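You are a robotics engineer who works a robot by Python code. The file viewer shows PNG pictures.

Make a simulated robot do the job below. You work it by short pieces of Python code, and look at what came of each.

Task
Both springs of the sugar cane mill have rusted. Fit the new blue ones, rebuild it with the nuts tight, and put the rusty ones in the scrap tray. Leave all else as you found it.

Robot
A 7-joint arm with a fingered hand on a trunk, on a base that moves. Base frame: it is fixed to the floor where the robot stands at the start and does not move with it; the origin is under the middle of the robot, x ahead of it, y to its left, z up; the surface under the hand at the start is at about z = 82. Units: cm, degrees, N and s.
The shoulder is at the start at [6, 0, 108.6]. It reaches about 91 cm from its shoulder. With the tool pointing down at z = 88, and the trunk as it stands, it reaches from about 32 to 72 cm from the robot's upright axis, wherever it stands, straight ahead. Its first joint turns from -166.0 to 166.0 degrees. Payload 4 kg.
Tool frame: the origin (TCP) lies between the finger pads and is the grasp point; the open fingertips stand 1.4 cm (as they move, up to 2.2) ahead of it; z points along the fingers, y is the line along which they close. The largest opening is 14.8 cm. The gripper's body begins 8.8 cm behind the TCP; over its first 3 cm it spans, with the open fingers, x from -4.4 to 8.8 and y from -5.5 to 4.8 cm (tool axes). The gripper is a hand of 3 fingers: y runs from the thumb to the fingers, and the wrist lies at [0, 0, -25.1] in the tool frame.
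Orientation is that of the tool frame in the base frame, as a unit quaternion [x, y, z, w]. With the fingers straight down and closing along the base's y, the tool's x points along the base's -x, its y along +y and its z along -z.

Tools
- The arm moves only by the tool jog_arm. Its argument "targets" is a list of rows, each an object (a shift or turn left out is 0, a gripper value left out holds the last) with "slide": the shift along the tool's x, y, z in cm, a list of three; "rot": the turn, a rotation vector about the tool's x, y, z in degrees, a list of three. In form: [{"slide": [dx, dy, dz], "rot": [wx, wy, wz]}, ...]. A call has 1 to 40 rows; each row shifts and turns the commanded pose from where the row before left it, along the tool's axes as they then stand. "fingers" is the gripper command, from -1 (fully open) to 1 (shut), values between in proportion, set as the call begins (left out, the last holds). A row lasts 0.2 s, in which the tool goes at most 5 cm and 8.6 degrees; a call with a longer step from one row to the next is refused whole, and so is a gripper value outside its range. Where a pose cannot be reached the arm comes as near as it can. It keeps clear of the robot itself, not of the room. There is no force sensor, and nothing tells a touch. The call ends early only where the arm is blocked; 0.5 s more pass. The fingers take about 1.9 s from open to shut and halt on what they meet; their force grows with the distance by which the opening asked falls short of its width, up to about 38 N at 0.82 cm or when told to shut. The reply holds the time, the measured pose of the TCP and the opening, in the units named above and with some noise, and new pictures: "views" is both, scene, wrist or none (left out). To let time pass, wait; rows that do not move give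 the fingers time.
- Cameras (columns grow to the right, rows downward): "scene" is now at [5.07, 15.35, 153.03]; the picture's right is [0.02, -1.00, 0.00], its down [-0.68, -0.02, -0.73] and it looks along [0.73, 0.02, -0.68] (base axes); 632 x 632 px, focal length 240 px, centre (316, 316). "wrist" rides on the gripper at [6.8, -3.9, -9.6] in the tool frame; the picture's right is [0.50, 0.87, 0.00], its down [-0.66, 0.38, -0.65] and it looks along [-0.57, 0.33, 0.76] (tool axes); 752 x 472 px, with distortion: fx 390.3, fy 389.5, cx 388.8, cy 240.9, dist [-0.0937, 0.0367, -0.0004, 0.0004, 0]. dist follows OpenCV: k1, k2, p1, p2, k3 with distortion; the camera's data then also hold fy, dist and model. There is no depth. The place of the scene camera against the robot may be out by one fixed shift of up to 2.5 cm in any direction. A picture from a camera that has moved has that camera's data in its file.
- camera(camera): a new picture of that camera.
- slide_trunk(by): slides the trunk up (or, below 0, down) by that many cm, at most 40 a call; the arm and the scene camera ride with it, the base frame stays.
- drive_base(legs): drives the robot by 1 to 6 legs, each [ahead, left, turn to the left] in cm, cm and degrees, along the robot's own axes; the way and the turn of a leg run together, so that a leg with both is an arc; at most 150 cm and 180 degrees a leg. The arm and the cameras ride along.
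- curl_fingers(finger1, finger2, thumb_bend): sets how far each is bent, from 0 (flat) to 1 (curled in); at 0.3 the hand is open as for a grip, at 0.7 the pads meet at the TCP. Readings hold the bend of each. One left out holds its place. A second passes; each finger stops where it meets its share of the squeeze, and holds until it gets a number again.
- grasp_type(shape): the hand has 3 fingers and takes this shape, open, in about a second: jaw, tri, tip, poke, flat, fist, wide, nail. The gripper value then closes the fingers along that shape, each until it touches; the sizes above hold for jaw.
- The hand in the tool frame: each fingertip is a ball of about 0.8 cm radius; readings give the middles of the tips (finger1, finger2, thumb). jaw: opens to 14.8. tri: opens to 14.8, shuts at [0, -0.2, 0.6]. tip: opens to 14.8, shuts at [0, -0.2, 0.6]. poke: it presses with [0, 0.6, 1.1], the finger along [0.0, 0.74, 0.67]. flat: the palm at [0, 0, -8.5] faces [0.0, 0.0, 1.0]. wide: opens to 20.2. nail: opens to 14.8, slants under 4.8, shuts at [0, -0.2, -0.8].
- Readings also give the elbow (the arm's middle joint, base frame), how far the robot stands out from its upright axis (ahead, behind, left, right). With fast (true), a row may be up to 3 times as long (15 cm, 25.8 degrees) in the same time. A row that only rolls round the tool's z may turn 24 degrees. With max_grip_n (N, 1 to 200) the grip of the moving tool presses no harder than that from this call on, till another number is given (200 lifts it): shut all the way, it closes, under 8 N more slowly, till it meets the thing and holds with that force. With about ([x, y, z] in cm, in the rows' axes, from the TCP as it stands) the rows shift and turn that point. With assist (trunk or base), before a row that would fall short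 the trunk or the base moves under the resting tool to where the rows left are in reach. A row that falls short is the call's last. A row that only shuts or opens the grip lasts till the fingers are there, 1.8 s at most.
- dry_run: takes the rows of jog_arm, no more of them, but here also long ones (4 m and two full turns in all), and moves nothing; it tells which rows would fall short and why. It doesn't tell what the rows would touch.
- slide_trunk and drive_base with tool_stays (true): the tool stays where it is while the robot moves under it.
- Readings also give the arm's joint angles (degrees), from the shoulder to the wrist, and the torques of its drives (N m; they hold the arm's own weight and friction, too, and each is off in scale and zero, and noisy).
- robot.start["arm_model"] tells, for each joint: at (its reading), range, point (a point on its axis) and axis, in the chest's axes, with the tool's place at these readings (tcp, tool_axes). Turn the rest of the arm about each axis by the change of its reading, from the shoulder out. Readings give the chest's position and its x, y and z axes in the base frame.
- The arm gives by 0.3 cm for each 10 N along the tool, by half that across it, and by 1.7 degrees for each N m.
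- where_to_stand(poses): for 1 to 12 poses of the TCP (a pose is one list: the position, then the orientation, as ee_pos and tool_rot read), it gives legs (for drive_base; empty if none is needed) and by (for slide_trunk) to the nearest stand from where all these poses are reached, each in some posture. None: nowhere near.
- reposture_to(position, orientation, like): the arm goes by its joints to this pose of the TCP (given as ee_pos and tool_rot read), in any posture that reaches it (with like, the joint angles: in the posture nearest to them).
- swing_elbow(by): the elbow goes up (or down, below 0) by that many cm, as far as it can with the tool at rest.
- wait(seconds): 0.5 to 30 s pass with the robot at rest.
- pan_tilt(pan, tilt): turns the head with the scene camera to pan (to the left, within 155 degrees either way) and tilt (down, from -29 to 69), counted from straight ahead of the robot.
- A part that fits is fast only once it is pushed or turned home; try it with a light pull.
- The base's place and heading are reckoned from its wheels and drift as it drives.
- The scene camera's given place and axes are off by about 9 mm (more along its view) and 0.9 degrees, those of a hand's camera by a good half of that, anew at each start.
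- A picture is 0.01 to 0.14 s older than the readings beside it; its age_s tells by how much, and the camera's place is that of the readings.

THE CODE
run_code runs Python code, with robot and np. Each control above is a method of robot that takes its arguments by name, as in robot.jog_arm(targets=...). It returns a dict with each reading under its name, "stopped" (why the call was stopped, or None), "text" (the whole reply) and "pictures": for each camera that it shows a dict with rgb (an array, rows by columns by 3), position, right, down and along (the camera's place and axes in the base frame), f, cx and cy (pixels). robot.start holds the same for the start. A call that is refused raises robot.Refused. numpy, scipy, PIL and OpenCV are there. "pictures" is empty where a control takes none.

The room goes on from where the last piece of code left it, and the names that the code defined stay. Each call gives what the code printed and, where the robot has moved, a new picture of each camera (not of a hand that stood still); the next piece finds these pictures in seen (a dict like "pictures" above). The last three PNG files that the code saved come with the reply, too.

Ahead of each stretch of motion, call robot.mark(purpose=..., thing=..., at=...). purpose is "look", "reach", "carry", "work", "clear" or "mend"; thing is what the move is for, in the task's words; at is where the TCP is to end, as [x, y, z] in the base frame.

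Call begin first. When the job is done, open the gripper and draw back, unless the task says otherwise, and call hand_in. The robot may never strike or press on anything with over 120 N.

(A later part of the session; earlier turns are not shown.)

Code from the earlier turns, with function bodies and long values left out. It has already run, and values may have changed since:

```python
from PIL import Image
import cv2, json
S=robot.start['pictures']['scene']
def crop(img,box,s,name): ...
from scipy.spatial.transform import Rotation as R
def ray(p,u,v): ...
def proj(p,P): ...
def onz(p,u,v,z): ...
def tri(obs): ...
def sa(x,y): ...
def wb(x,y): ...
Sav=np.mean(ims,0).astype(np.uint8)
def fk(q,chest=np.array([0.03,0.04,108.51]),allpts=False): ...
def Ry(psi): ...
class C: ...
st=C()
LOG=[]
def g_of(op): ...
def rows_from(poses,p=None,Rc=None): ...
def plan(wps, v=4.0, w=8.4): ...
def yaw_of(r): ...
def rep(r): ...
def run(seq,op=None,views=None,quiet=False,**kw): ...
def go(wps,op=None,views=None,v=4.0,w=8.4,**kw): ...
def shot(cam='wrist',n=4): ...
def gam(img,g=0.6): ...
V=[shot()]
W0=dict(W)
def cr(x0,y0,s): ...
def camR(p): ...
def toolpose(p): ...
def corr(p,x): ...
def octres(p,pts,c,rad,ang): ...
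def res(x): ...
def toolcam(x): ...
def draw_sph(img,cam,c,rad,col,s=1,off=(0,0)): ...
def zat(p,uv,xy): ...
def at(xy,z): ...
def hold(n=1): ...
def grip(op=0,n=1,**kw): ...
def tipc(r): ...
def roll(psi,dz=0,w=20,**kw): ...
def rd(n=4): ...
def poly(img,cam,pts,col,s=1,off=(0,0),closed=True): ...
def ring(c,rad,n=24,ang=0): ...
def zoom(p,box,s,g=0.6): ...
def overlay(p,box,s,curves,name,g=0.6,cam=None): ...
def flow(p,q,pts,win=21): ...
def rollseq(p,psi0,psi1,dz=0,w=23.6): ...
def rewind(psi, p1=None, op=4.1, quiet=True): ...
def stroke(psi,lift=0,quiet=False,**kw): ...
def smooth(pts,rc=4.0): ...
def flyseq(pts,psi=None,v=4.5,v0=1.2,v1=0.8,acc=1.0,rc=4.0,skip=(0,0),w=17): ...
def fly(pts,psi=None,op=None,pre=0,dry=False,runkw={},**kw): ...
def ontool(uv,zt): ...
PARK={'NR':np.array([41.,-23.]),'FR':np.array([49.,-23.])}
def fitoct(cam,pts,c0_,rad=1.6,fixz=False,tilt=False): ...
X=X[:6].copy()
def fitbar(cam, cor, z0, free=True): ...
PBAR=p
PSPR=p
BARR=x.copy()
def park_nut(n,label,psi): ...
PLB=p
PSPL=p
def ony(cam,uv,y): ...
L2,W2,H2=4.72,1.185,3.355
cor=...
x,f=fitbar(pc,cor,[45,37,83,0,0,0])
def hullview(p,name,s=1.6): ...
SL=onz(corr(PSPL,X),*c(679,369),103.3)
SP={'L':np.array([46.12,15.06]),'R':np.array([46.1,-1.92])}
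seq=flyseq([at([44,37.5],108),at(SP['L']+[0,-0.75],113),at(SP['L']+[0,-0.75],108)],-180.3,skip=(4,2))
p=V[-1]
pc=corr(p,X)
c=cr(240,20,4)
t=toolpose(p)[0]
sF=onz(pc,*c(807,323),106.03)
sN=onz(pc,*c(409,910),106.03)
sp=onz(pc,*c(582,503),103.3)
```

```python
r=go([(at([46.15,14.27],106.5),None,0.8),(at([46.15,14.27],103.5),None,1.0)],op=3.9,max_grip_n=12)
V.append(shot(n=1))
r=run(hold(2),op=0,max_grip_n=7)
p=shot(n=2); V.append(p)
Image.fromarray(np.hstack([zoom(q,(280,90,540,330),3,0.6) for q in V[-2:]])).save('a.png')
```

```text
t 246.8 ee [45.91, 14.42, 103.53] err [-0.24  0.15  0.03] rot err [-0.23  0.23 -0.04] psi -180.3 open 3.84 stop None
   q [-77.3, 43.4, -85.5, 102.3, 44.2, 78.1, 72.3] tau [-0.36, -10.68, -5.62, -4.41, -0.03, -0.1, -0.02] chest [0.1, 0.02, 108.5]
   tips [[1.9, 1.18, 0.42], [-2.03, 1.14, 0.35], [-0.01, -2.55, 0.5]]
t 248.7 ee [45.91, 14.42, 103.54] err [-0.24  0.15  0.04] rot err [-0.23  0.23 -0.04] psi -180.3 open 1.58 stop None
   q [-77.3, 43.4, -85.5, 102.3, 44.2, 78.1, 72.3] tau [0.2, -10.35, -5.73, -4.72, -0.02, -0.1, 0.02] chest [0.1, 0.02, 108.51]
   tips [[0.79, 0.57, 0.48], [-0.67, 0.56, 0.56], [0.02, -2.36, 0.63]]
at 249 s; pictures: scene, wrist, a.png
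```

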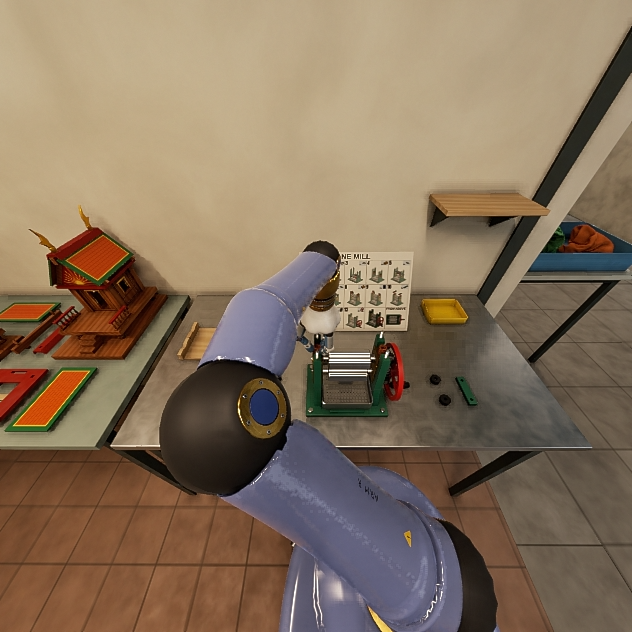

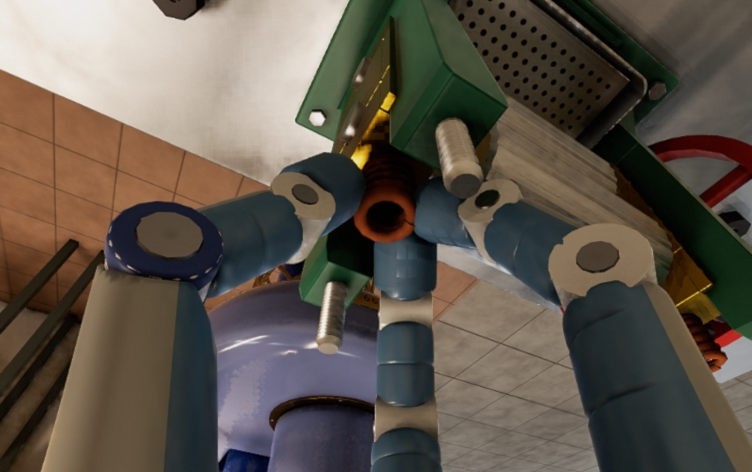

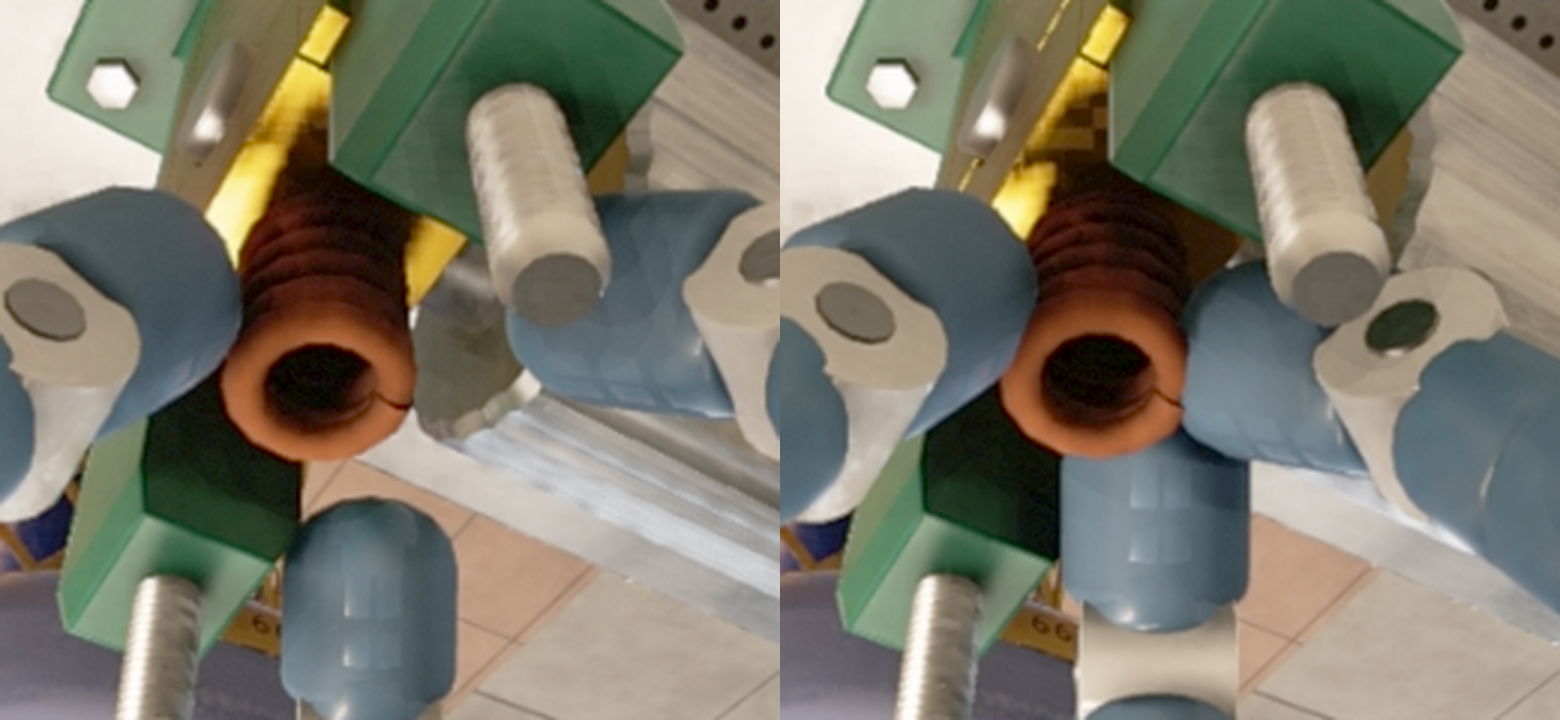

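```python
robot.mark(purpose='carry',thing='left rusty spring',at=[84,-37,85])
r=go([(at(st.p,105.5),None,0.5),(at(st.p,109.5),None,1.3)])
p=shot(n=3); V.append(p); PPIN=p
Image.fromarray(zoom(p,(260,40,560,300),4,0.6)).save('a.png')
```

```text
t 250.8 ee [46.02, 14.45, 109.56] err [-0.13  0.18  0.06] rot err [-0.34  0.23 -0.04] psi -180.3 open 1.64 stop None
   q [-78.0, 39.7, -89.1, 95.1, 39.6, 85.6, 75.7] tau [0.51, -9.82, -4.94, -5.13, 0.09, 0.06, 0.02] chest [0.11, 0.03, 108.51]
   tips [[0.86, 0.52, 0.47], [-0.73, 0.47, 0.61], [0.02, -2.36, 0.63]]
at 251 s; pictures: scene, wrist, a.png
```

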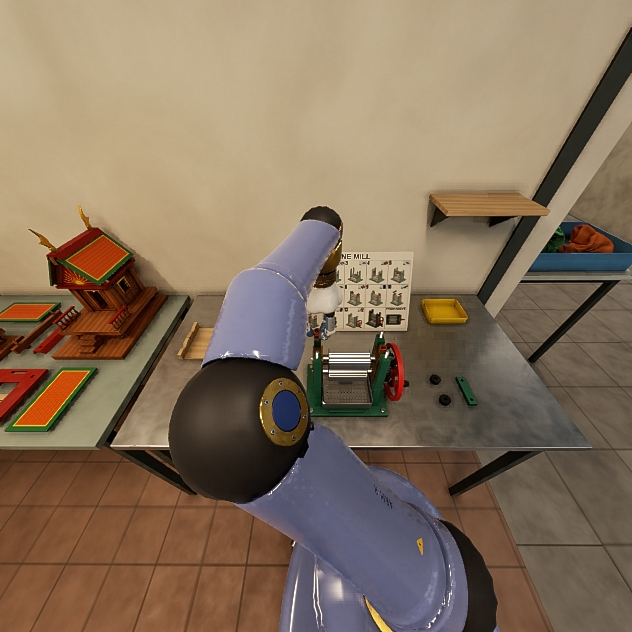

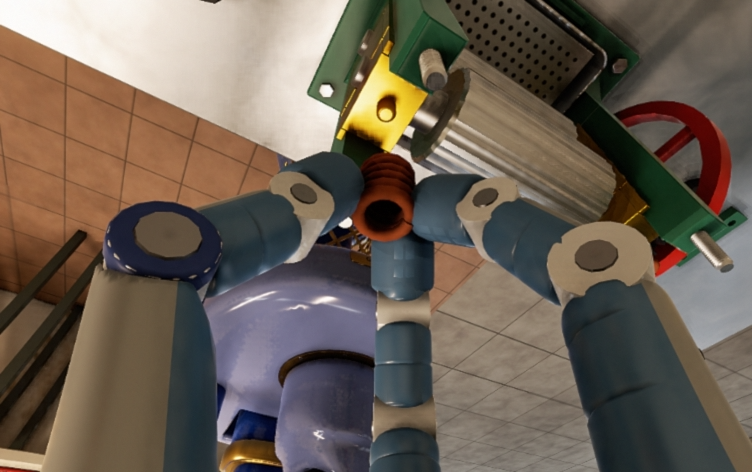

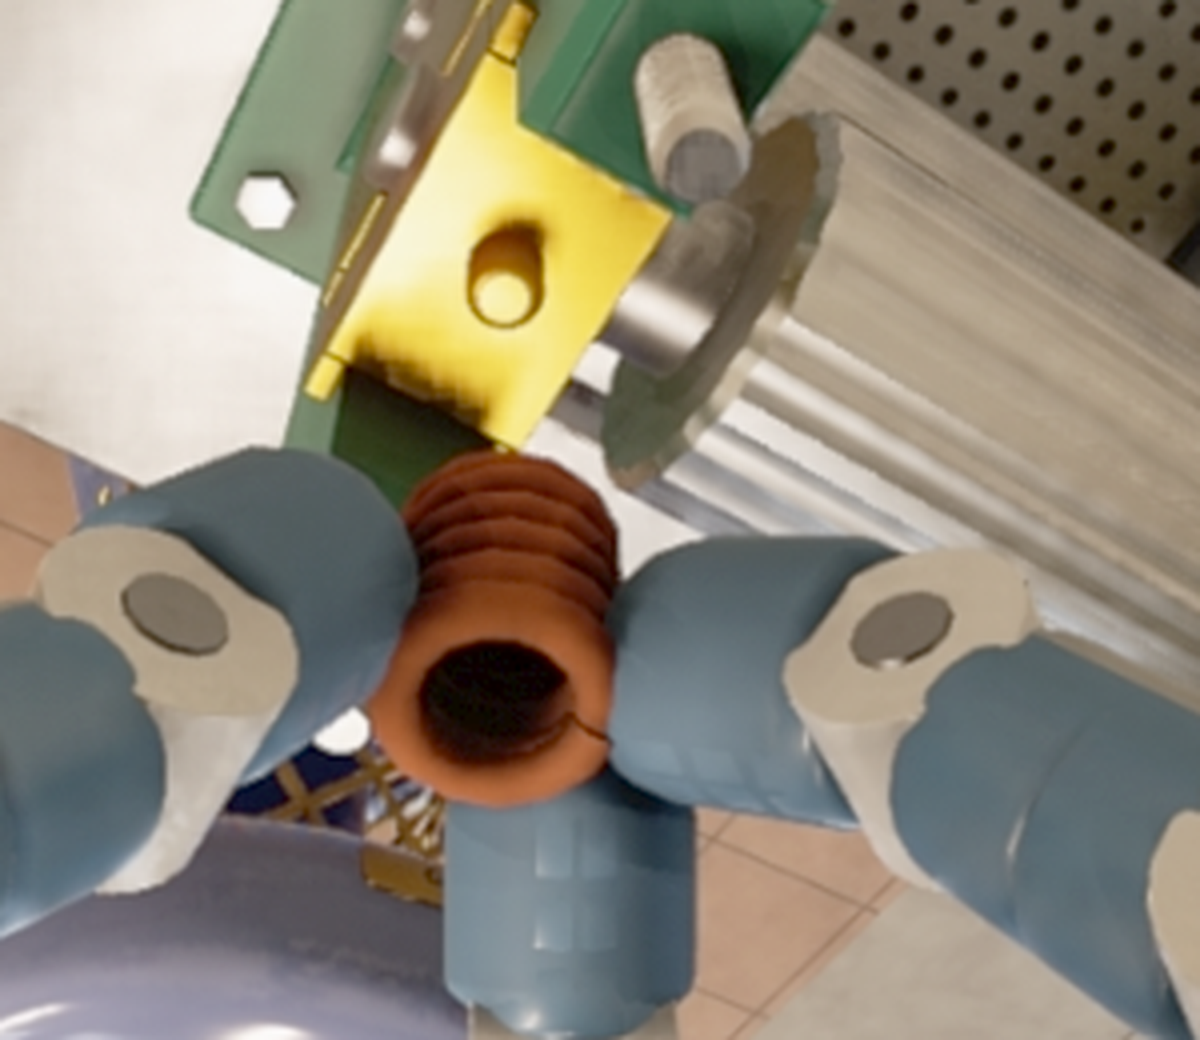

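```python
p=V[-1]; pc=corr(p,X); c=cr(260,40,4); print(toolpose(p)[0])
print('stud F',onz(pc,*c(702,166),106.03),'pin top',zat(pc,c(504,294),(46.1,15.07)),'pin foot front',onz(pc,*c(508,226),101.1), 'pin w',np.linalg.norm(onz(pc,*c(468,275),102)-onz(pc,*c(544,275),102)), 'flange',onz(pc,*c(322,400),101.1),onz(pc,*c(670,212),101.1))
# tray from wrist views
pa=corr(V[0],X); pb=corr(PSPR,X); pbar=corr(PBAR,X)
for z in (84.7,): 
    print([onz(pa,*q,z) for q in [(493,299),(549,316),(498,358),(448,342)]])
print(tri([(pa,498,358),(pbar,462,424)]),tri([(pa,549,316),(pbar,543,391)]))
def Rtilt(psi,tilt,az):
    # lean the fingers outward along azimuth az
    ax=np.array([np.sin(np.radians(az)),-np.cos(np.radians(az)),0])
    return R.from_rotvec(ax*tilt,degrees=True).as_matrix()@Ry(psi)
for bx,by,tilt in [(3,-24,25),(3,-24,30),(3,-30,25),(0,-28,30),(0,-28,35)]:
    T=np.array([83,-37,85.3]); az=np.degrees(np.arctan2(T[1]-by,T[0]-bx-6)); Rt=Rtilt(-180,tilt,az)
    w=T-25.1*Rt[:,2]; print(bx,by,tilt,Rt[:,2],'wrist dist',np.linalg.norm(w-[bx+6,by,108.55]),robot.where_to_stand(poses=[list(T-[bx,by,0])+list(R.from_matrix(Rt).as_quat())])['text'].replace('\n',' '))
```

```text
[ 46.04  14.26 109.44]
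stud F [ 49.5   15.14 106.03] pin top [ 46.1   15.08 101.54] pin foot front [ 46.67  15.35 101.1 ] pin w 0.837444830532897 flange [ 43.65  16.26 101.1 ] [ 47.72  13.84 101.1 ]
[array([ 76.11, -31.44,  84.7 ]), array([ 87.63, -31.04,  84.7 ]), array([ 87.36, -45.55,  84.7 ]), array([ 75.71, -45.  ,  84.7 ])]
(array([ 83.01, -43.06,  87.06]), [1.567075280149172, 1.5670752801491767]) (array([ 84.54, -28.8 ,  87.36]), [0.11470112017444026, 0.1147011201744604])
3 -24 25 [ 0.42 -0.07 -0.91] wrist dist 64.52744684217573 legs: [[15.0, 0.0, 0.0]] by: 0.0
3 -24 30 [ 0.49 -0.09 -0.87] wrist dist 62.60149561188059 legs: [[15.0, 0.0, 0.0]] by: 0.0
3 -30 25 [ 0.42 -0.04 -0.91] wrist dist 63.72460012428398 legs: [[15.0, 0.0, 0.0]] by: 0.0
0 -28 30 [ 0.5  -0.06 -0.87] wrist dist 64.99179784145255 legs: [[15.0, 0.0, 0.0]] by: 0.0
0 -28 35 [ 0.57 -0.07 -0.82] wrist dist 63.18467818031931 legs: [[15.0, 0.0, 0.0]] by: 0.0
at 251 s; pictures: scene, wrist
```

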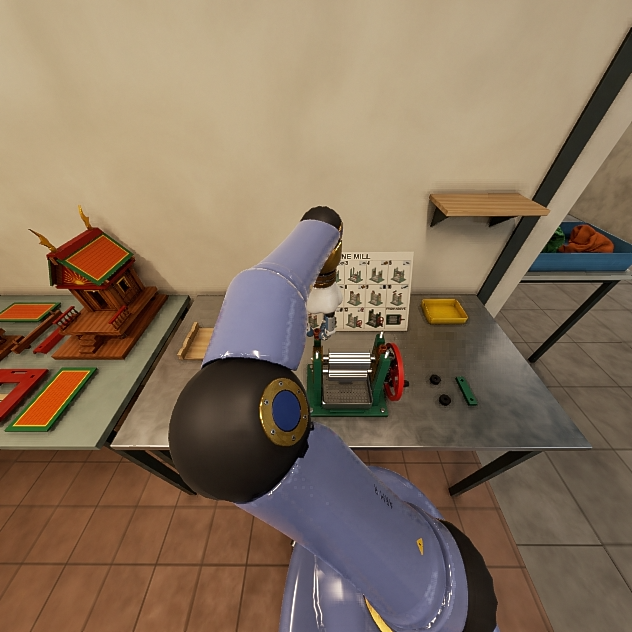

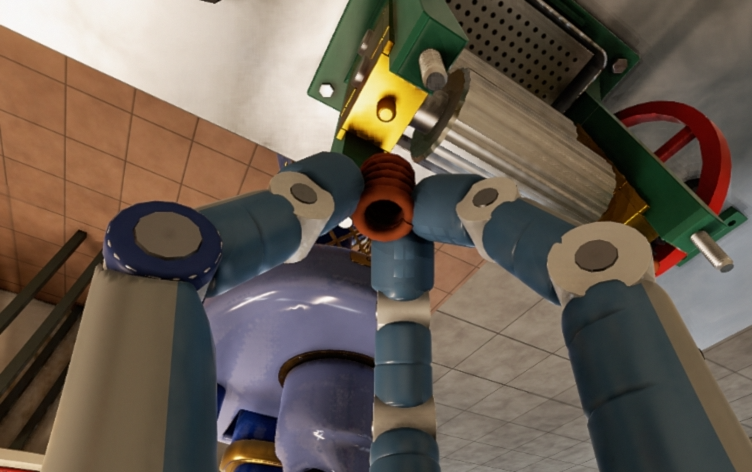

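```python
from scipy.spatial.transform import Slerp
def poseseq(pts,R1,skip=(0,0),w=8.2,**kw):
    # flowing path with a slerped orientation
    ang=np.degrees(np.linalg.norm(R.from_matrix(st.R.T@R1).as_rotvec()))
    psi0=st.psi; seq=flyseq(pts,psi0+max(ang,1e-3),skip=skip,w=w,**kw)
    sl=Slerp([0,1],R.from_matrix([st.R,R1]))
    return [(q,sl(np.clip((ps-psi0)/max(ang,1e-3),0,1)).as_matrix()) for q,ps in seq]
def runR(seq,op=None,psi=None,**kw):
    assert len(seq)<=40
    a=dict(targets=rows_from(seq),**kw)
    if op is not None: a['fingers']=g_of(op)
    r=robot.jog_arm(**a); st.p=seq[-1][0].copy(); st.R=seq[-1][1].copy(); st.last=r; LOG.append(r)
    if psi is not None: st.psi=psi
    if r['stopped']: print('STOPPED',r['text'])
    rep(r); return r
for bx,by,tilt in [(3,-26,25),(3,-26,30),(2,-28,30),(0,-28,32),(3,-26,20)]:
    T=np.array([82.3,-37.5,85.3]); az=np.degrees(np.arctan2(T[1]-by,T[0]-bx-6)); Rt=Rtilt(-180,tilt,az); T=T-[bx,by,0]
    seq=poseseq([[46,12,116],T+[-6,0,14],T],Rt,skip=(3,6))
    print(bx,by,tilt,np.linalg.norm(T-25.1*Rt[:,2]-[6,0,108.55]),len(seq),robot.dry_run(targets=rows_from(seq))['text'].split('\n')[:-1])
```

```text
3 -26 25 63.59089119129343 16 ['every row is in reach']
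3 -26 30 61.66518888827213 16 ['every row is in reach']
2 -28 30 62.373220515938804 16 ['every row is in reach']
0 -28 32 63.61849028778327 17 ['every row is in reach']
3 -26 20 65.61278683853065 16 ['every row is in reach']
at 251 s; pictures: scene, wrist
```

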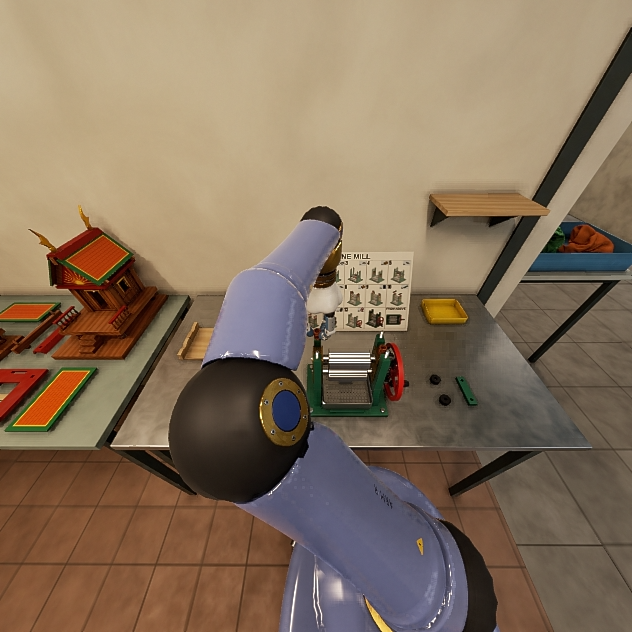

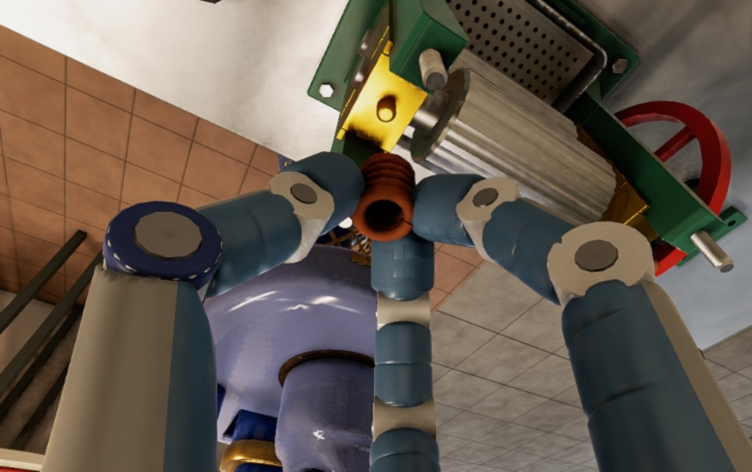

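```python
print('leg feet',[onz(S,*q,0) for q in [(452,493),(194,493),(217,493)]])
for z in (5,20,35): print(z,[onz(corr(PLB,X),*q,z)[:2] for q in [(124,22),(150,38),(176,48)]],[onz(corr(V[1],X),*q,z)[:2] for q in [(223,82),(380,160),(345,180)]])
crop(Sav,(400,420,632,560),4,'a.png')
```

```text
leg feet [array([ 35.86, -55.  ,   0.  ]), array([32.81, 79.71,  0.  ]), array([33.09, 67.7 ,  0.  ])]
5 [array([-11.13, -31.95]), array([ -4.23, -32.73]), array([  2.71, -31.94])] [array([-9.23, 27.54]), array([ -9.55, -26.54]), array([-22.6 , -19.67])]
20 [array([ -4.17, -24.81]), array([  1.8 , -25.49]), array([  7.81, -24.8 ])] [array([-1.73, 24.38]), array([ -2.  , -22.77]), array([-13.38, -16.77])]
35 [array([  2.78, -17.67]), array([  7.84, -18.24]), array([ 12.92, -17.66])] [array([ 5.78, 21.23]), array([  5.54, -19.  ]), array([ -4.16, -13.88])]
at 251 s; pictures: a.png
```

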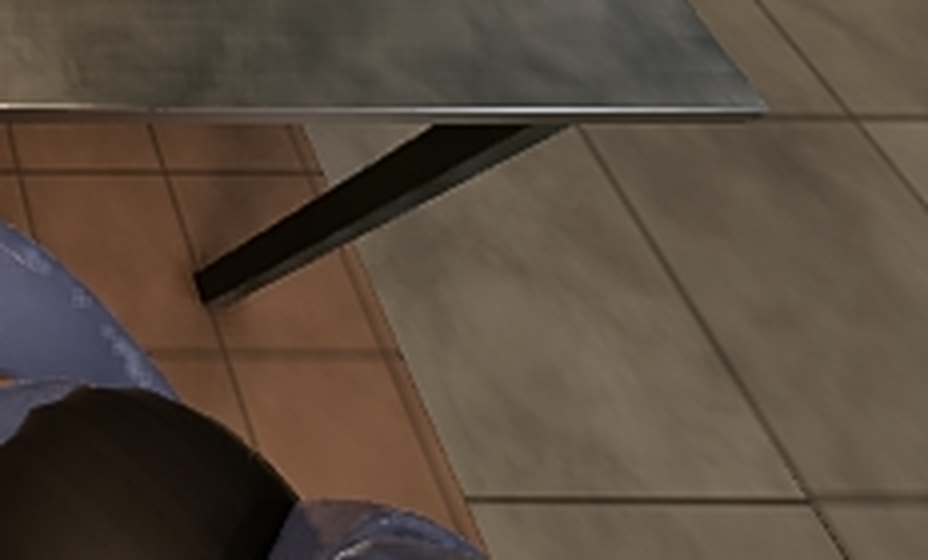

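```python
r=go([(at(st.p,114),None,2.5)],quiet=True)
b0=np.array(r['robot x, y, heading']); print(b0, r['chest position'])
r=robot.drive_base(legs=[[2.5,-27,0]]); st.last=r
print(r['text'])
```

```text
[ 0.03  0.19 -0.1 ] [-0.09, 0.08, 108.56]
time_s: 253.8
ee_pos: [48.88, -12.81, 114.09]
tool_rot: [1.0, -0.005, -0.002, 0.002]
opening: 1.65
shape: jaw
bend: [0.7, 0.7, 0.62]
fingertips: [[0.86, 0.52, 0.47], [-0.73, 0.47, 0.61], [0.02, -2.36, 0.63]]
joint angles: [-77.0, 38.0, -91.1, 88.3, 37.8, 92.2, 77.5]
joint torques: [0.17, -9.68, -4.81, -4.93, 0.05, 0.01, -0.01]
elbow: [17.19, -7.63, 134.9]
trunk travel left (down, up): [-52.1, 6.9]
robot x, y, heading: [2.77, -26.95, -0.2]
stands out: [55.6, 30.3, 33.0, 29.6]
chest position: [2.67, -26.95, 108.55]
chest axes: [[1.0, -0.003, -0.0001], [0.003, 1.0, 0.0002], [0.0001, -0.0002, 1.0]]
head pan, tilt: [1.3, 42.8]
at 254 s; pictures: scene, wrist
```

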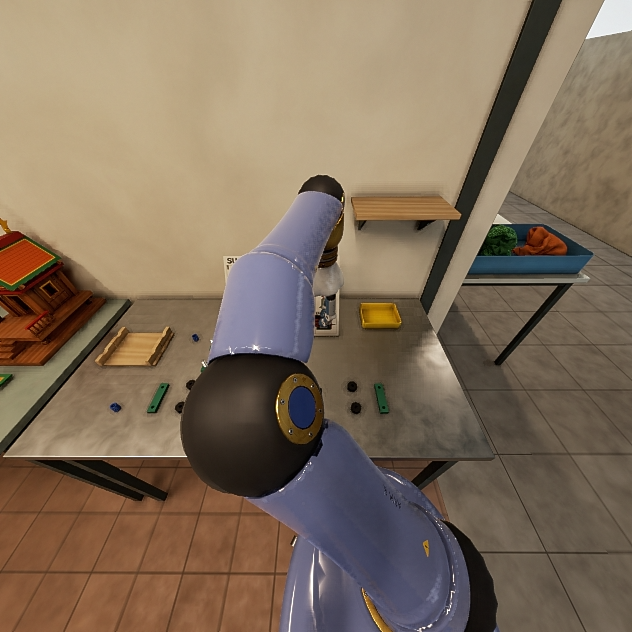

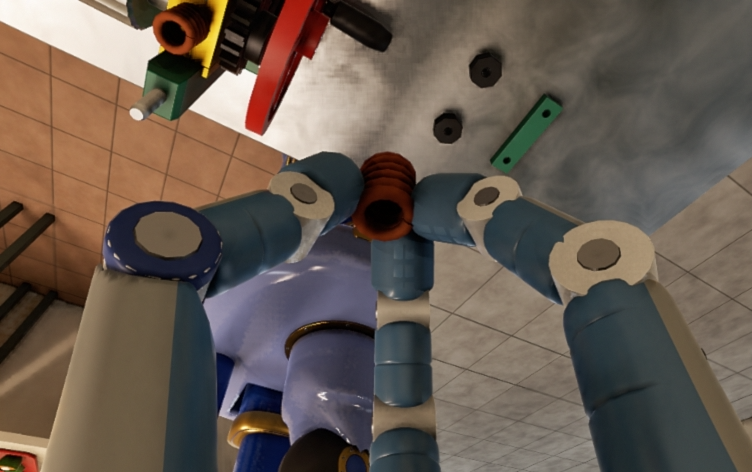

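```python
st.p=st.p+np.array([2.74,-27.12,0]); st.psi=-180.45; st.R=Ry(st.psi)
S2=shot('scene',4)
crop(S2['rgb'],(345,290,425,340),10,'a.png')
print('shelf',tri([(S,444,215),(S2,360,219)]),tri([(S,549,214),(S2,461,218)]))
print('sheet top right',tri([(S,413.5,252),(corr(W0,X),186,407.5)]))
p=shot(); pc=corr(p,X)
print('R stud N',onz(pc,136.5,114,106.03),'R spring',onz(pc,170.5,31.5,103.25),'nuts',onz(pc,447.5,129.5,84.2),onz(pc,486,70.5,84.2),PARK)
```

```text
shelf (array([ 84.57, -24.01, 124.19]), [0.2390016920786121, 0.23900169207863053]) (array([ 80.34, -53.01, 126.29]), [0.22040854401792467, 0.22040854401794163])
sheet top right (array([ 90.54, -20.24, 107.42]), [0.7690121972705436, 0.7690121972705471])
R stud N [ 43.09  -1.67 106.03] R spring [ 46.39  -1.5  103.25] nuts [ 42.33 -23.05  84.2 ] [ 49.38 -22.74  84.2 ] {'NR': array([ 41.72, -23.28]), 'FR': array([ 48.85, -22.9 ]), 'NL': array([42.01, 28.81]), 'FL': array([49.52, 28.48])}
at 254 s; pictures: a.png
```

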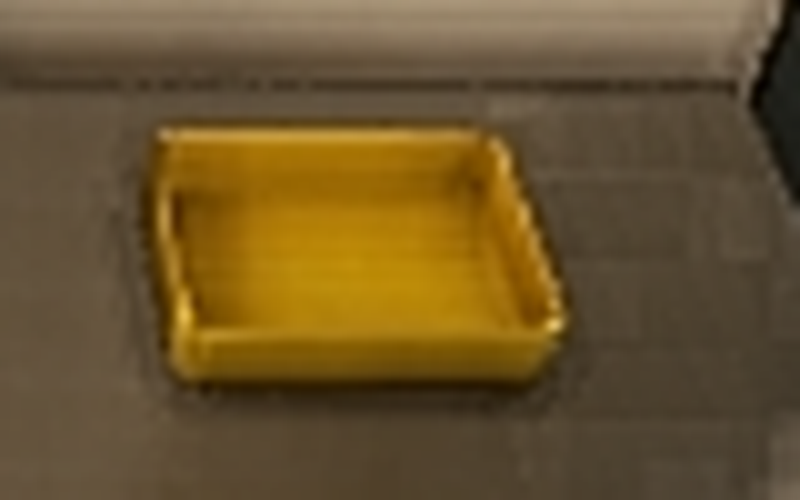

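```python
c=cr(345,290,10)
print([onz(S2,*c(*q),85) for q in [(160,132),(497,135),(565,328),(180,335)]], 'check bar R',onz(S2,381.5,398,83.3),BARR[:2])
RT=Rtilt(-180.45,26,-8.5)
seq=poseseq([[58,-30,112],[74,-37,99],[80.5,-38,91]],RT,skip=(3,3),v1=1.2)
print(robot.dry_run(targets=rows_from(seq))['text'])
r=runR(seq); print(r['elbow'])
p=shot(n=2); V.append(p)
Image.fromarray(zoom(p,(0,0,752,472),2,0.8)).save('a.png')
```

```text
[array([ 90.22, -29.76,  85.  ]), array([ 90.3 , -44.65,  85.  ]), array([ 78.08, -44.72,  85.  ]), array([ 77.37, -29.07,  85.  ])] check bar R [ 45.76 -31.33  83.3 ] [ 45.49 -31.55]
every row is in reach
fingertips at the last pose, as now bent (base frame): [[81.2, -38.6, 91.0], [79.9, -38.5, 90.2], [80.6, -35.8, 90.4]]
t 257.1 ee [80.3, -38.01, 91.23] err [-0.2  -0.01  0.23] rot err [-0.04  0.42 -0.16] psi -180.4 open 1.62 stop None
   q [-14.0, 69.2, -57.2, 55.5, 65.4, 54.2, 54.3] tau [-0.12, -19.51, -4.93, -4.24, 0.26, -0.49, 0.02] chest [2.68, -26.83, 108.44]
   tips [[0.86, 0.52, 0.47], [-0.72, 0.28, 0.65], [0.02, -2.36, 0.63]]
[40.87, -22.51, 118.6]
at 257 s; pictures: scene, wrist, a.png
```

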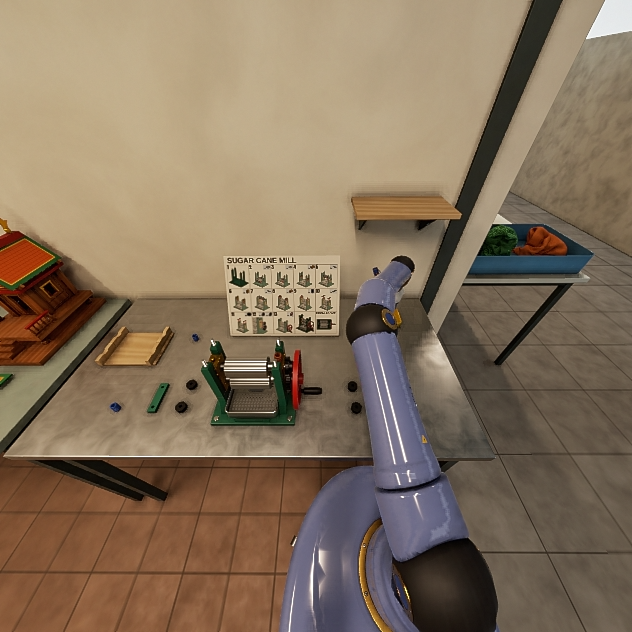

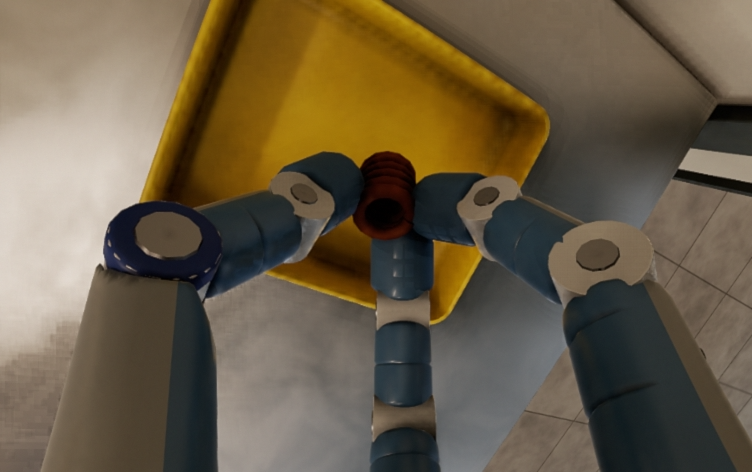

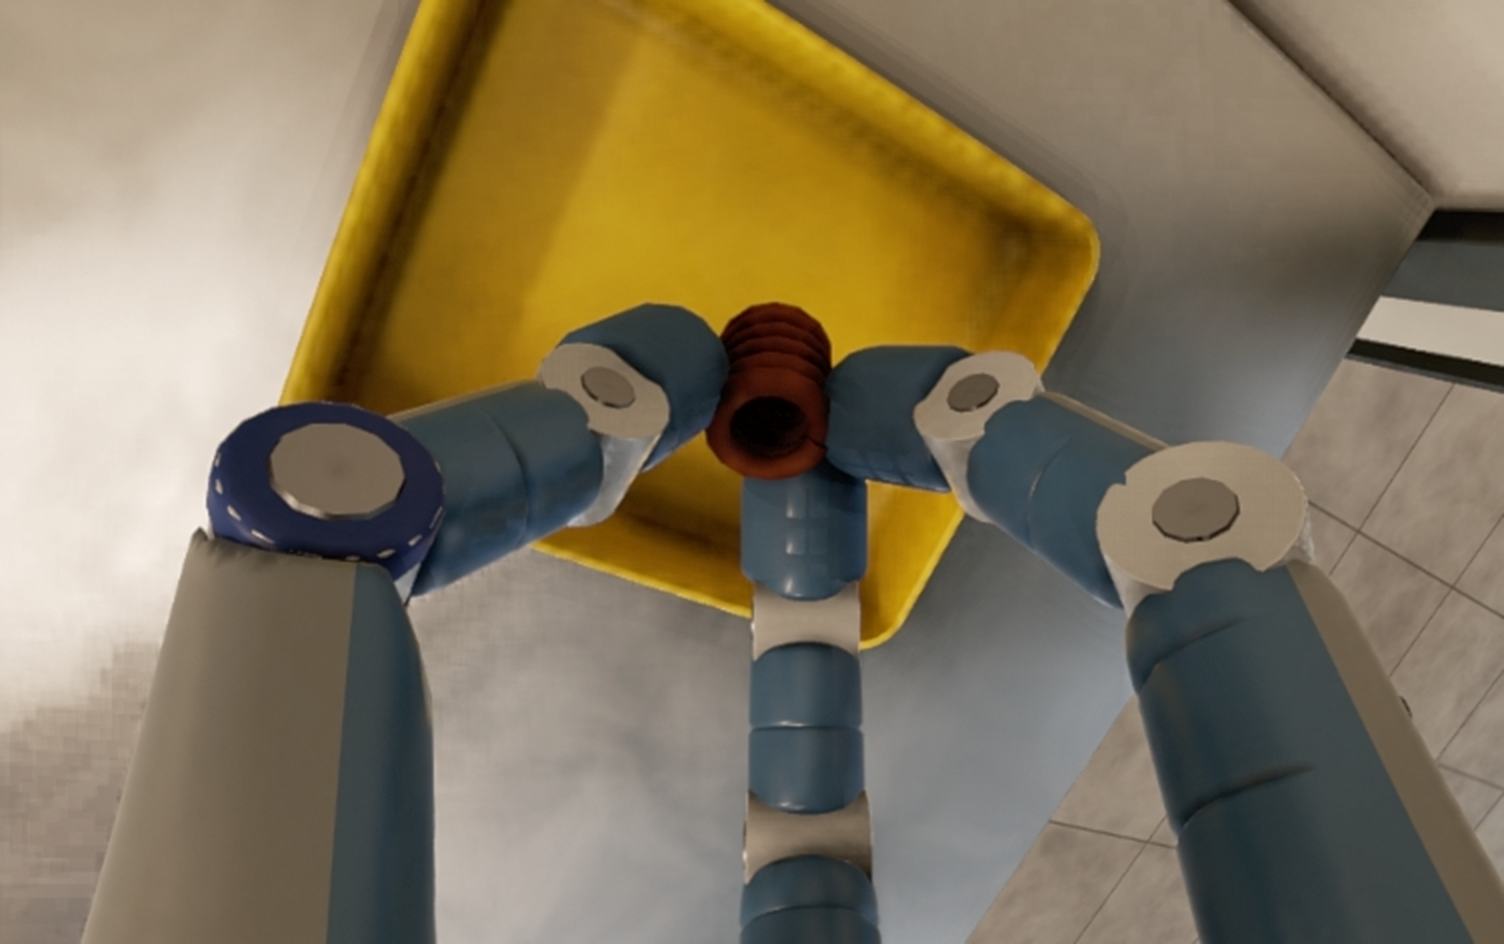

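```python
pc=corr(V[-1],X)
print([onz(pc,*q,85)[:2] for q in [(553,118),(443,329),(141,200),(210,0),(265,273),(385,0)]])
T=np.array([82.0,-36.2,85.6])
seq=[(st.p+(T-st.p)*f,RT) for f in (0.25,0.5,0.7,0.85,0.95,1.0)]
print(robot.dry_run(targets=rows_from(seq))['text'])
r=runR(seq)
V.append(shot(n=1))
robot.mark(purpose='clear',thing='left rusty spring',at=[79,-36,92])
r=runR([(st.p.copy(),RT)],op=4.2,max_grip_n=12)
V.append(shot(n=1))
Image.fromarray(np.hstack([zoom(q,(230,60,580,360),2.2,0.8) for q in V[-2:]])).save('a.png')
```

```text
[array([ 87.34, -45.2 ]), array([ 75.02, -45.42]), array([ 76.41, -29.74]), array([ 84.47, -29.73]), array([ 75.06, -35.43]), array([ 87.65, -35.48])]
every row is in reach
fingertips at the last pose, as now bent (base frame): [[82.6, -36.8, 85.6], [81.3, -36.6, 84.8], [82.0, -34.0, 84.9]]
t 258.8 ee [81.68, -36.12, 85.6] err [-0.32  0.08  0.  ] rot err [ 0.05  0.31 -0.02] psi -180.4 open 1.62 stop None
   q [-13.7, 76.2, -56.8, 50.6, 68.2, 51.1, 56.9] tau [-0.03, -19.66, -5.11, -3.96, 0.14, -0.46, 0.07] chest [2.61, -26.98, 108.67]
   tips [[0.86, 0.52, 0.47], [-0.72, 0.28, 0.65], [0.02, -2.36, 0.63]]
t 260.3 ee [81.68, -36.13, 85.6] err [-0.32  0.07  0.  ] rot err [ 0.05  0.31 -0.02] psi -180.4 open 4.4 stop None
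   q [-13.7, 76.1, -56.8, 50.7, 68.2, 51.1, 56.9] tau [0.17, -19.75, -5.03, -3.84, 0.17, -0.46, 0.01] chest [2.61, -26.98, 108.67]
   tips [[2.51, 1.46, 0.55], [-2.55, 1.41, 0.57], [-0.04, -2.95, 0.61]]
at 260 s; pictures: scene, wrist, a.png
```

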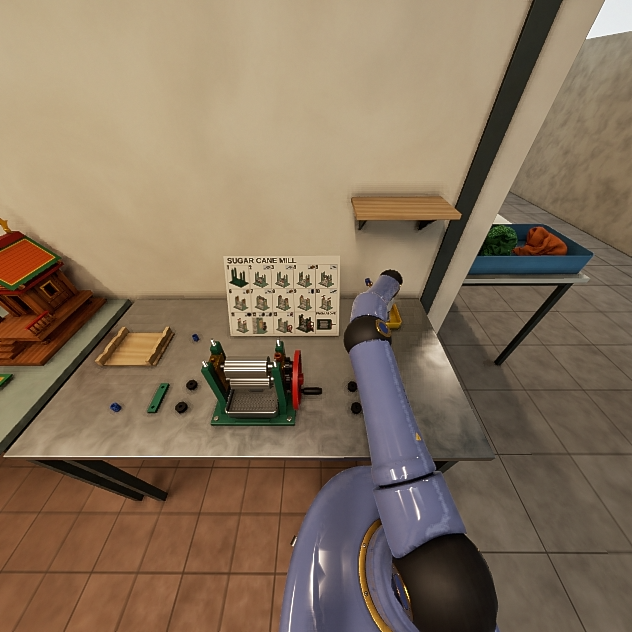

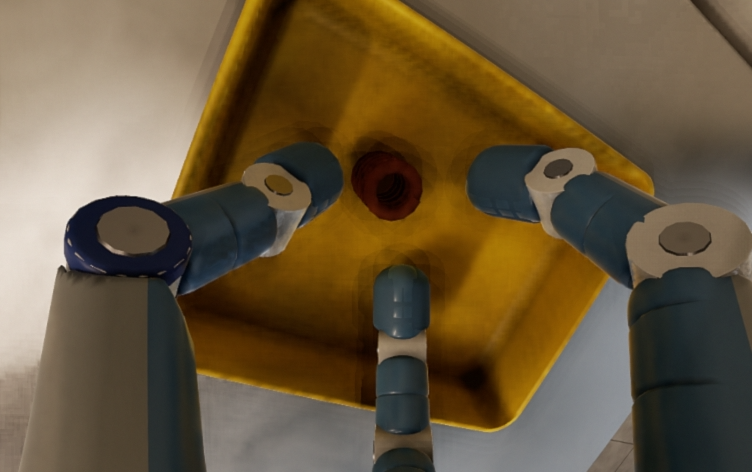

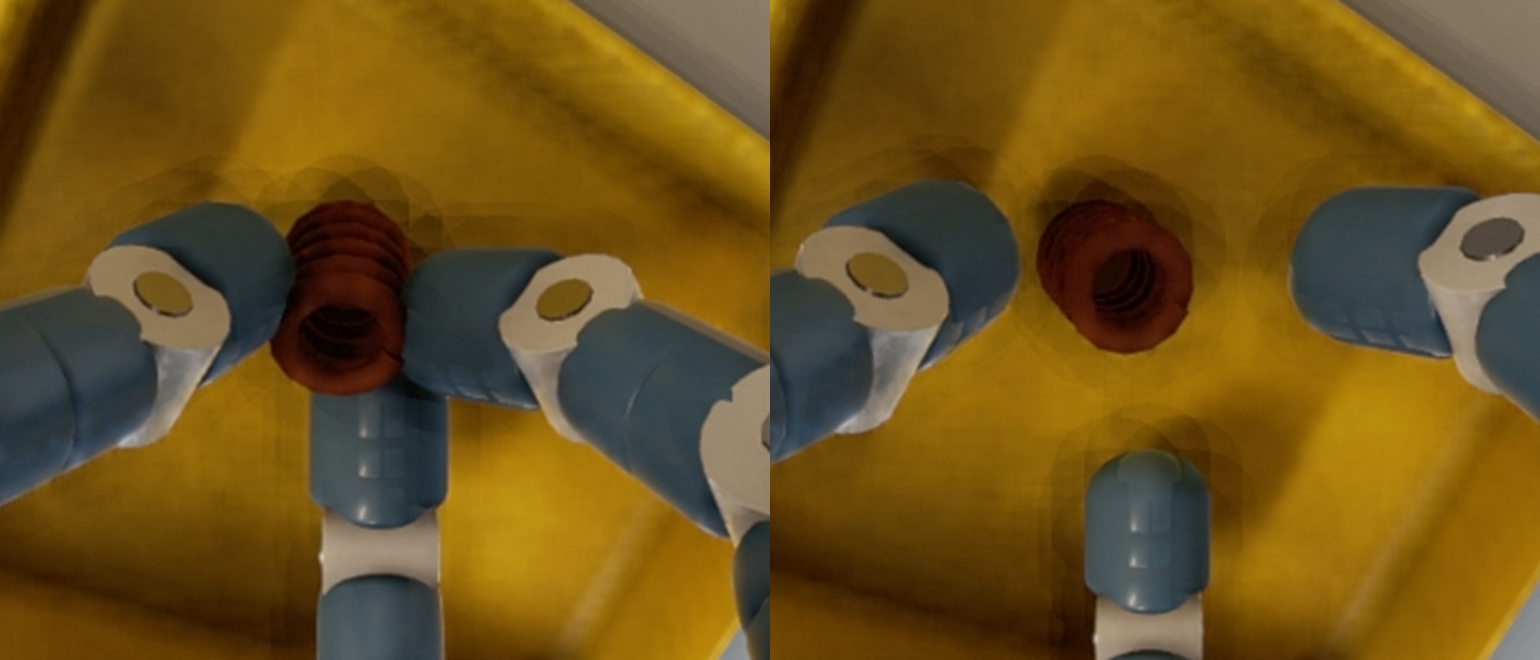

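```python
robot.mark(purpose='reach',thing='right rusty spring',at=[46.42,-2.42,103.5])
G=np.array([46.42,-2.42])
seq=poseseq([st.p-10*RT[:,2],[58,-28,113],at(G,114),at(G,108)],Ry(-180.3),skip=(6,8),v1=1.0)
print(robot.dry_run(targets=rows_from(seq))['text'])
r=runR(seq,psi=-180.3); print(r['elbow'])
p=shot(); V.append(p)
Image.fromarray(zoom(p,(240,20,580,300),4,0.65)).save('a.png')
```

```text
every row is in reach
fingertips at the last pose, as now bent (base frame): [[48.7, -3.9, 107.6], [43.7, -3.8, 107.5], [46.3, 0.6, 107.5]]
t 265.0 ee [46.17, -2.38, 108.13] err [-0.25  0.04  0.13] rot err [-0.23  0.23 -0.04] psi -180.3 open 4.32 stop None
   q [-86.7, 44.1, -86.6, 91.9, 44.0, 86.5, 88.0] tau [0.26, -11.43, -5.65, -4.46, 0.02, -0.01, 0.01] chest [2.6, -26.98, 108.7]
   tips [[2.51, 1.46, 0.55], [-2.55, 1.41, 0.57], [-0.03, -2.88, 0.66]]
[13.68, -3.56, 132.74]
at 265 s; pictures: scene, wrist, a.png
```

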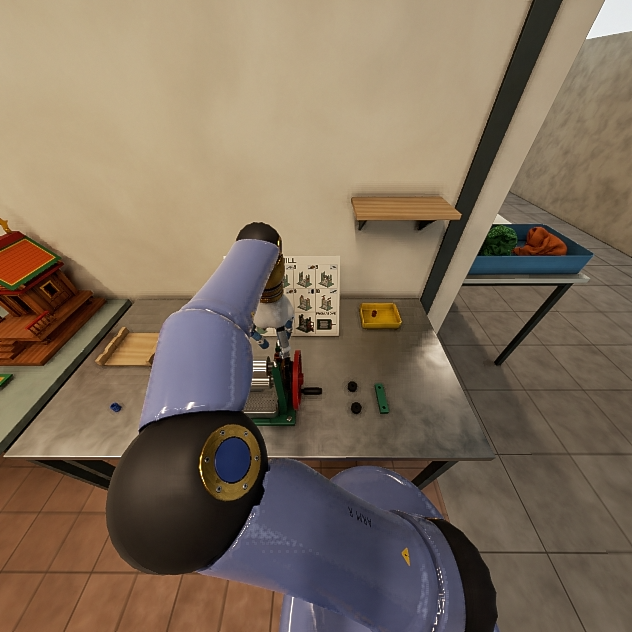

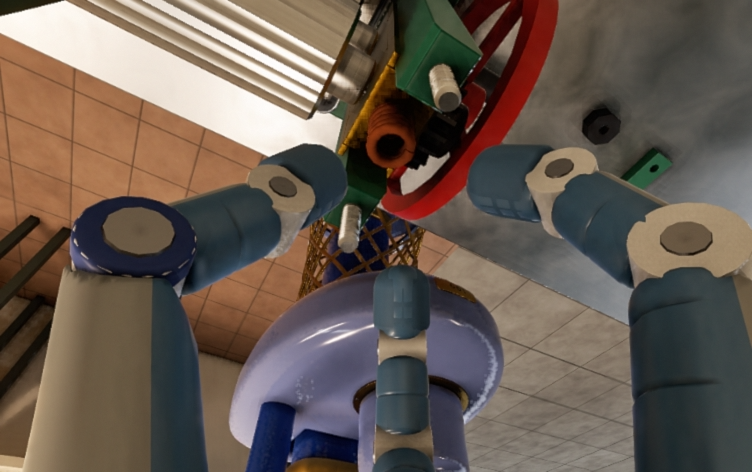

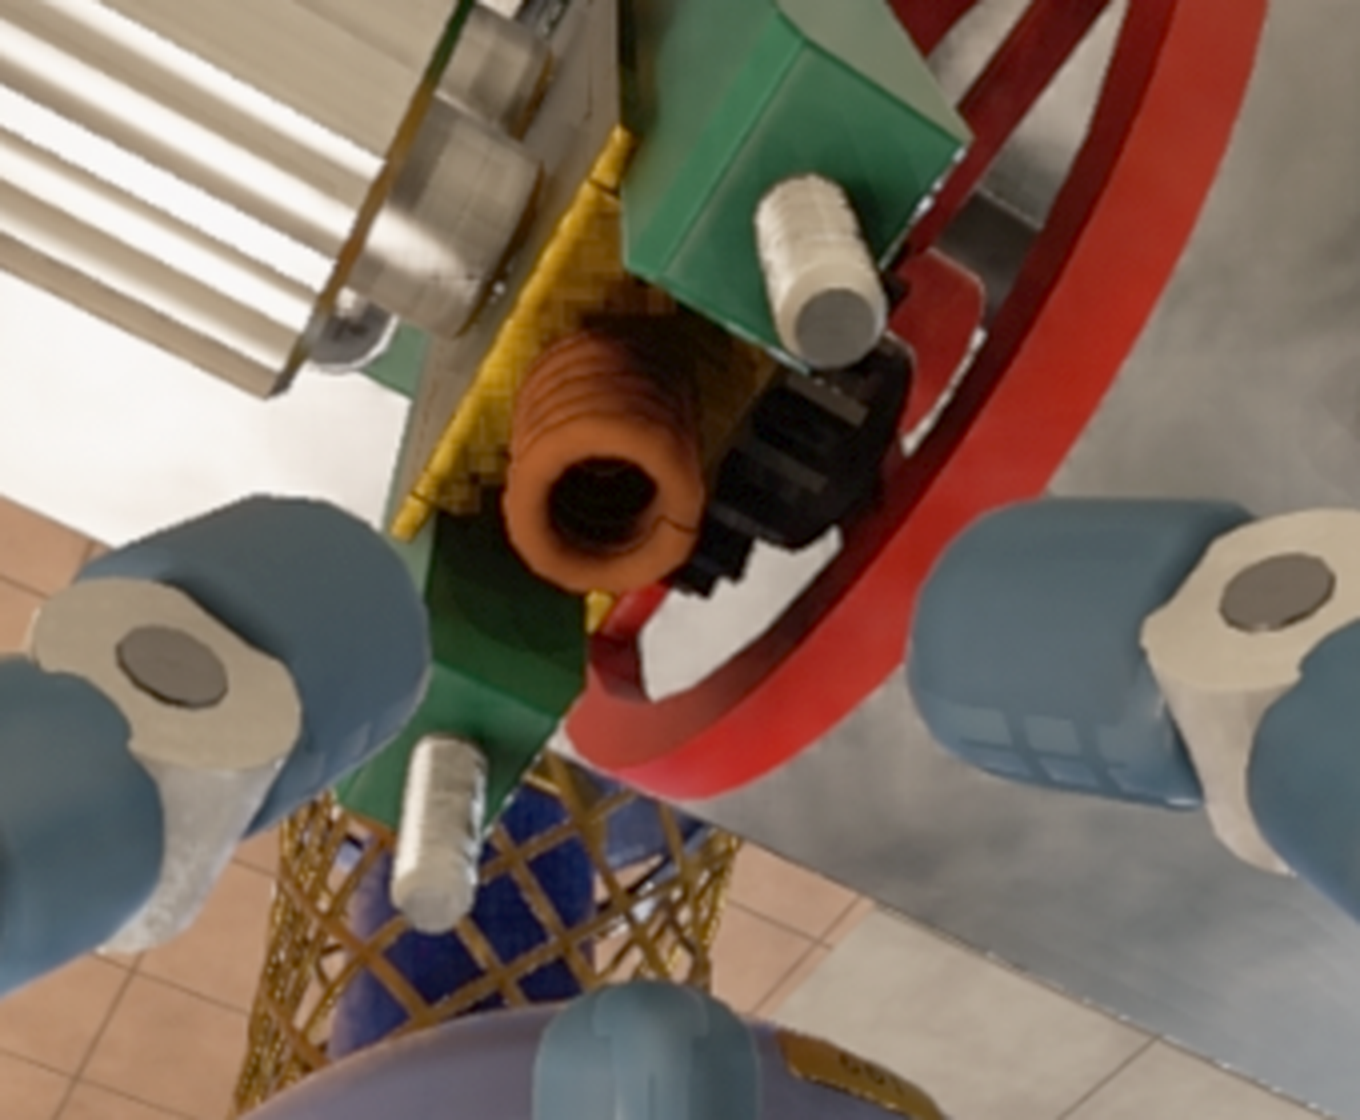

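```python
def studs_tool(uvN,uvF,p,D=6.71):
    # both stud tops from one picture, relative to the tool, in base axes (level, known spacing)
    pc=corr(p,X); t,Rt=toolpose(p)
    a=onz(pc,*uvN,pc['position'][2]-10)-pc['position']; b=onz(pc,*uvF,pc['position'][2]-10)-pc['position']
    s=D/np.linalg.norm(a-b); o=pc['position']-t
    a=o+a*s; b=o+b*s
    return a,b,(a+b)/2,np.degrees(np.arctan2(b[1]-a[1],b[0]-a[0]))
c=cr(240,20,4)
pL=[q for q in V if abs(q['cmd'][0][2]-108)<.01 and q['cmd'][0][1]>10 and abs(q['cmd'][0][0]-46.12)<.01][0]
oL=studs_tool(c(409,910),c(807,323),pL); oR=studs_tool(c(432,906),c(835,326),V[-1]); print(oL); print(oR)
G=st.p[:2]+(oR[2]-oL[2])[:2]+np.array([0.03,-0.04]); dz=(oR[2]-oL[2])[2]; print(G,dz)
r=go([(at(G,106.5),None,0.8),(at(G,103.5+dz),None,1.0)],op=3.9,max_grip_n=12)
r=run(hold(2),op=0,max_grip_n=7)
p=shot(n=1); V.append(p)
```

```text
(array([-3.29,  0.83, -1.99]), array([ 3.42,  0.78, -1.99]), array([ 0.06,  0.8 , -1.99]), np.float64(-0.4608138262492362))
(array([-3.24,  0.62, -2.12]), array([ 3.47,  0.54, -2.12]), array([ 0.11,  0.58, -2.12]), np.float64(-0.6142304797487824))
[46.5  -2.68] -0.1251980841348228
t 266.7 ee [46.28, -2.65, 103.55] err [-0.22  0.03  0.18] rot err [-0.23  0.23 -0.04] psi -180.3 open 3.92 stop None
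   q [-86.2, 46.8, -84.1, 97.1, 47.0, 81.0, 85.3] tau [-0.29, -11.91, -6.09, -4.33, 0.06, -0.06, 0.02] chest [2.6, -26.86, 108.49]
   tips [[2.39, 1.31, 0.62], [-2.34, 1.36, 0.61], [0.0, -2.66, 0.66]]
t 268.8 ee [46.35, -2.67, 103.43] err [-0.15  0.01  0.06] rot err [-0.23  0.23 -0.04] psi -180.3 open 1.78 stop None
   q [-86.4, 46.8, -84.1, 97.3, 47.0, 80.9, 85.3] tau [0.01, -11.36, -6.13, -4.48, 0.04, -0.04, 0.01] chest [2.6, -26.86, 108.49]
   tips [[0.83, 0.54, 0.55], [-0.66, 0.56, 0.52], [-0.04, -2.35, 0.6]]
at 269 s; pictures: scene, wrist
```

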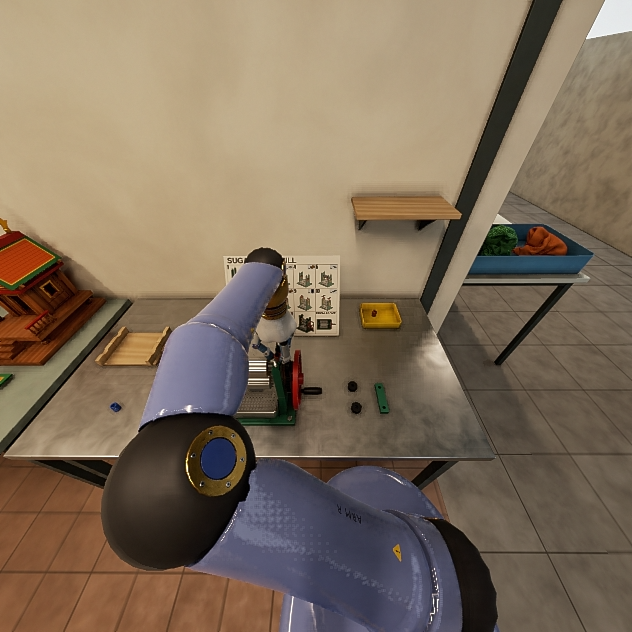

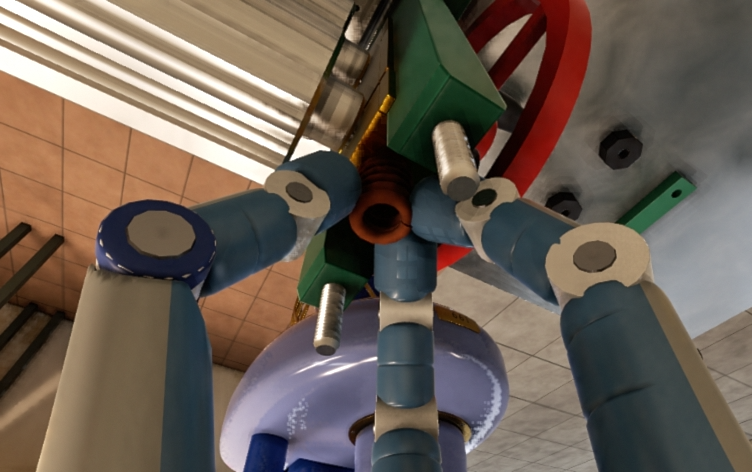

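```python
robot.mark(purpose='carry',thing='right rusty spring',at=[82,-40.7,85.6])
r=go([(at(st.p,105.4),None,0.5),(at(st.p,109.5),None,1.4)])
p=shot(n=3); V.append(p); PPINR=p
Image.fromarray(zoom(p,(260,40,560,300),4,0.6)).save('a.png')
```

```text
t 270.9 ee [46.29, -2.67, 109.68] err [-0.21  0.01  0.18] rot err [-0.23  0.12 -0.04] psi -180.3 open 1.81 stop None
   q [-86.2, 43.7, -87.9, 89.6, 43.5, 89.0, 88.2] tau [0.52, -10.83, -5.39, -4.43, 0.09, -0.11, -0.02] chest [2.6, -26.86, 108.51]
   tips [[0.75, 0.53, 0.47], [-0.79, 0.46, 0.59], [-0.04, -2.35, 0.6]]
at 271 s; pictures: scene, wrist, a.png
```

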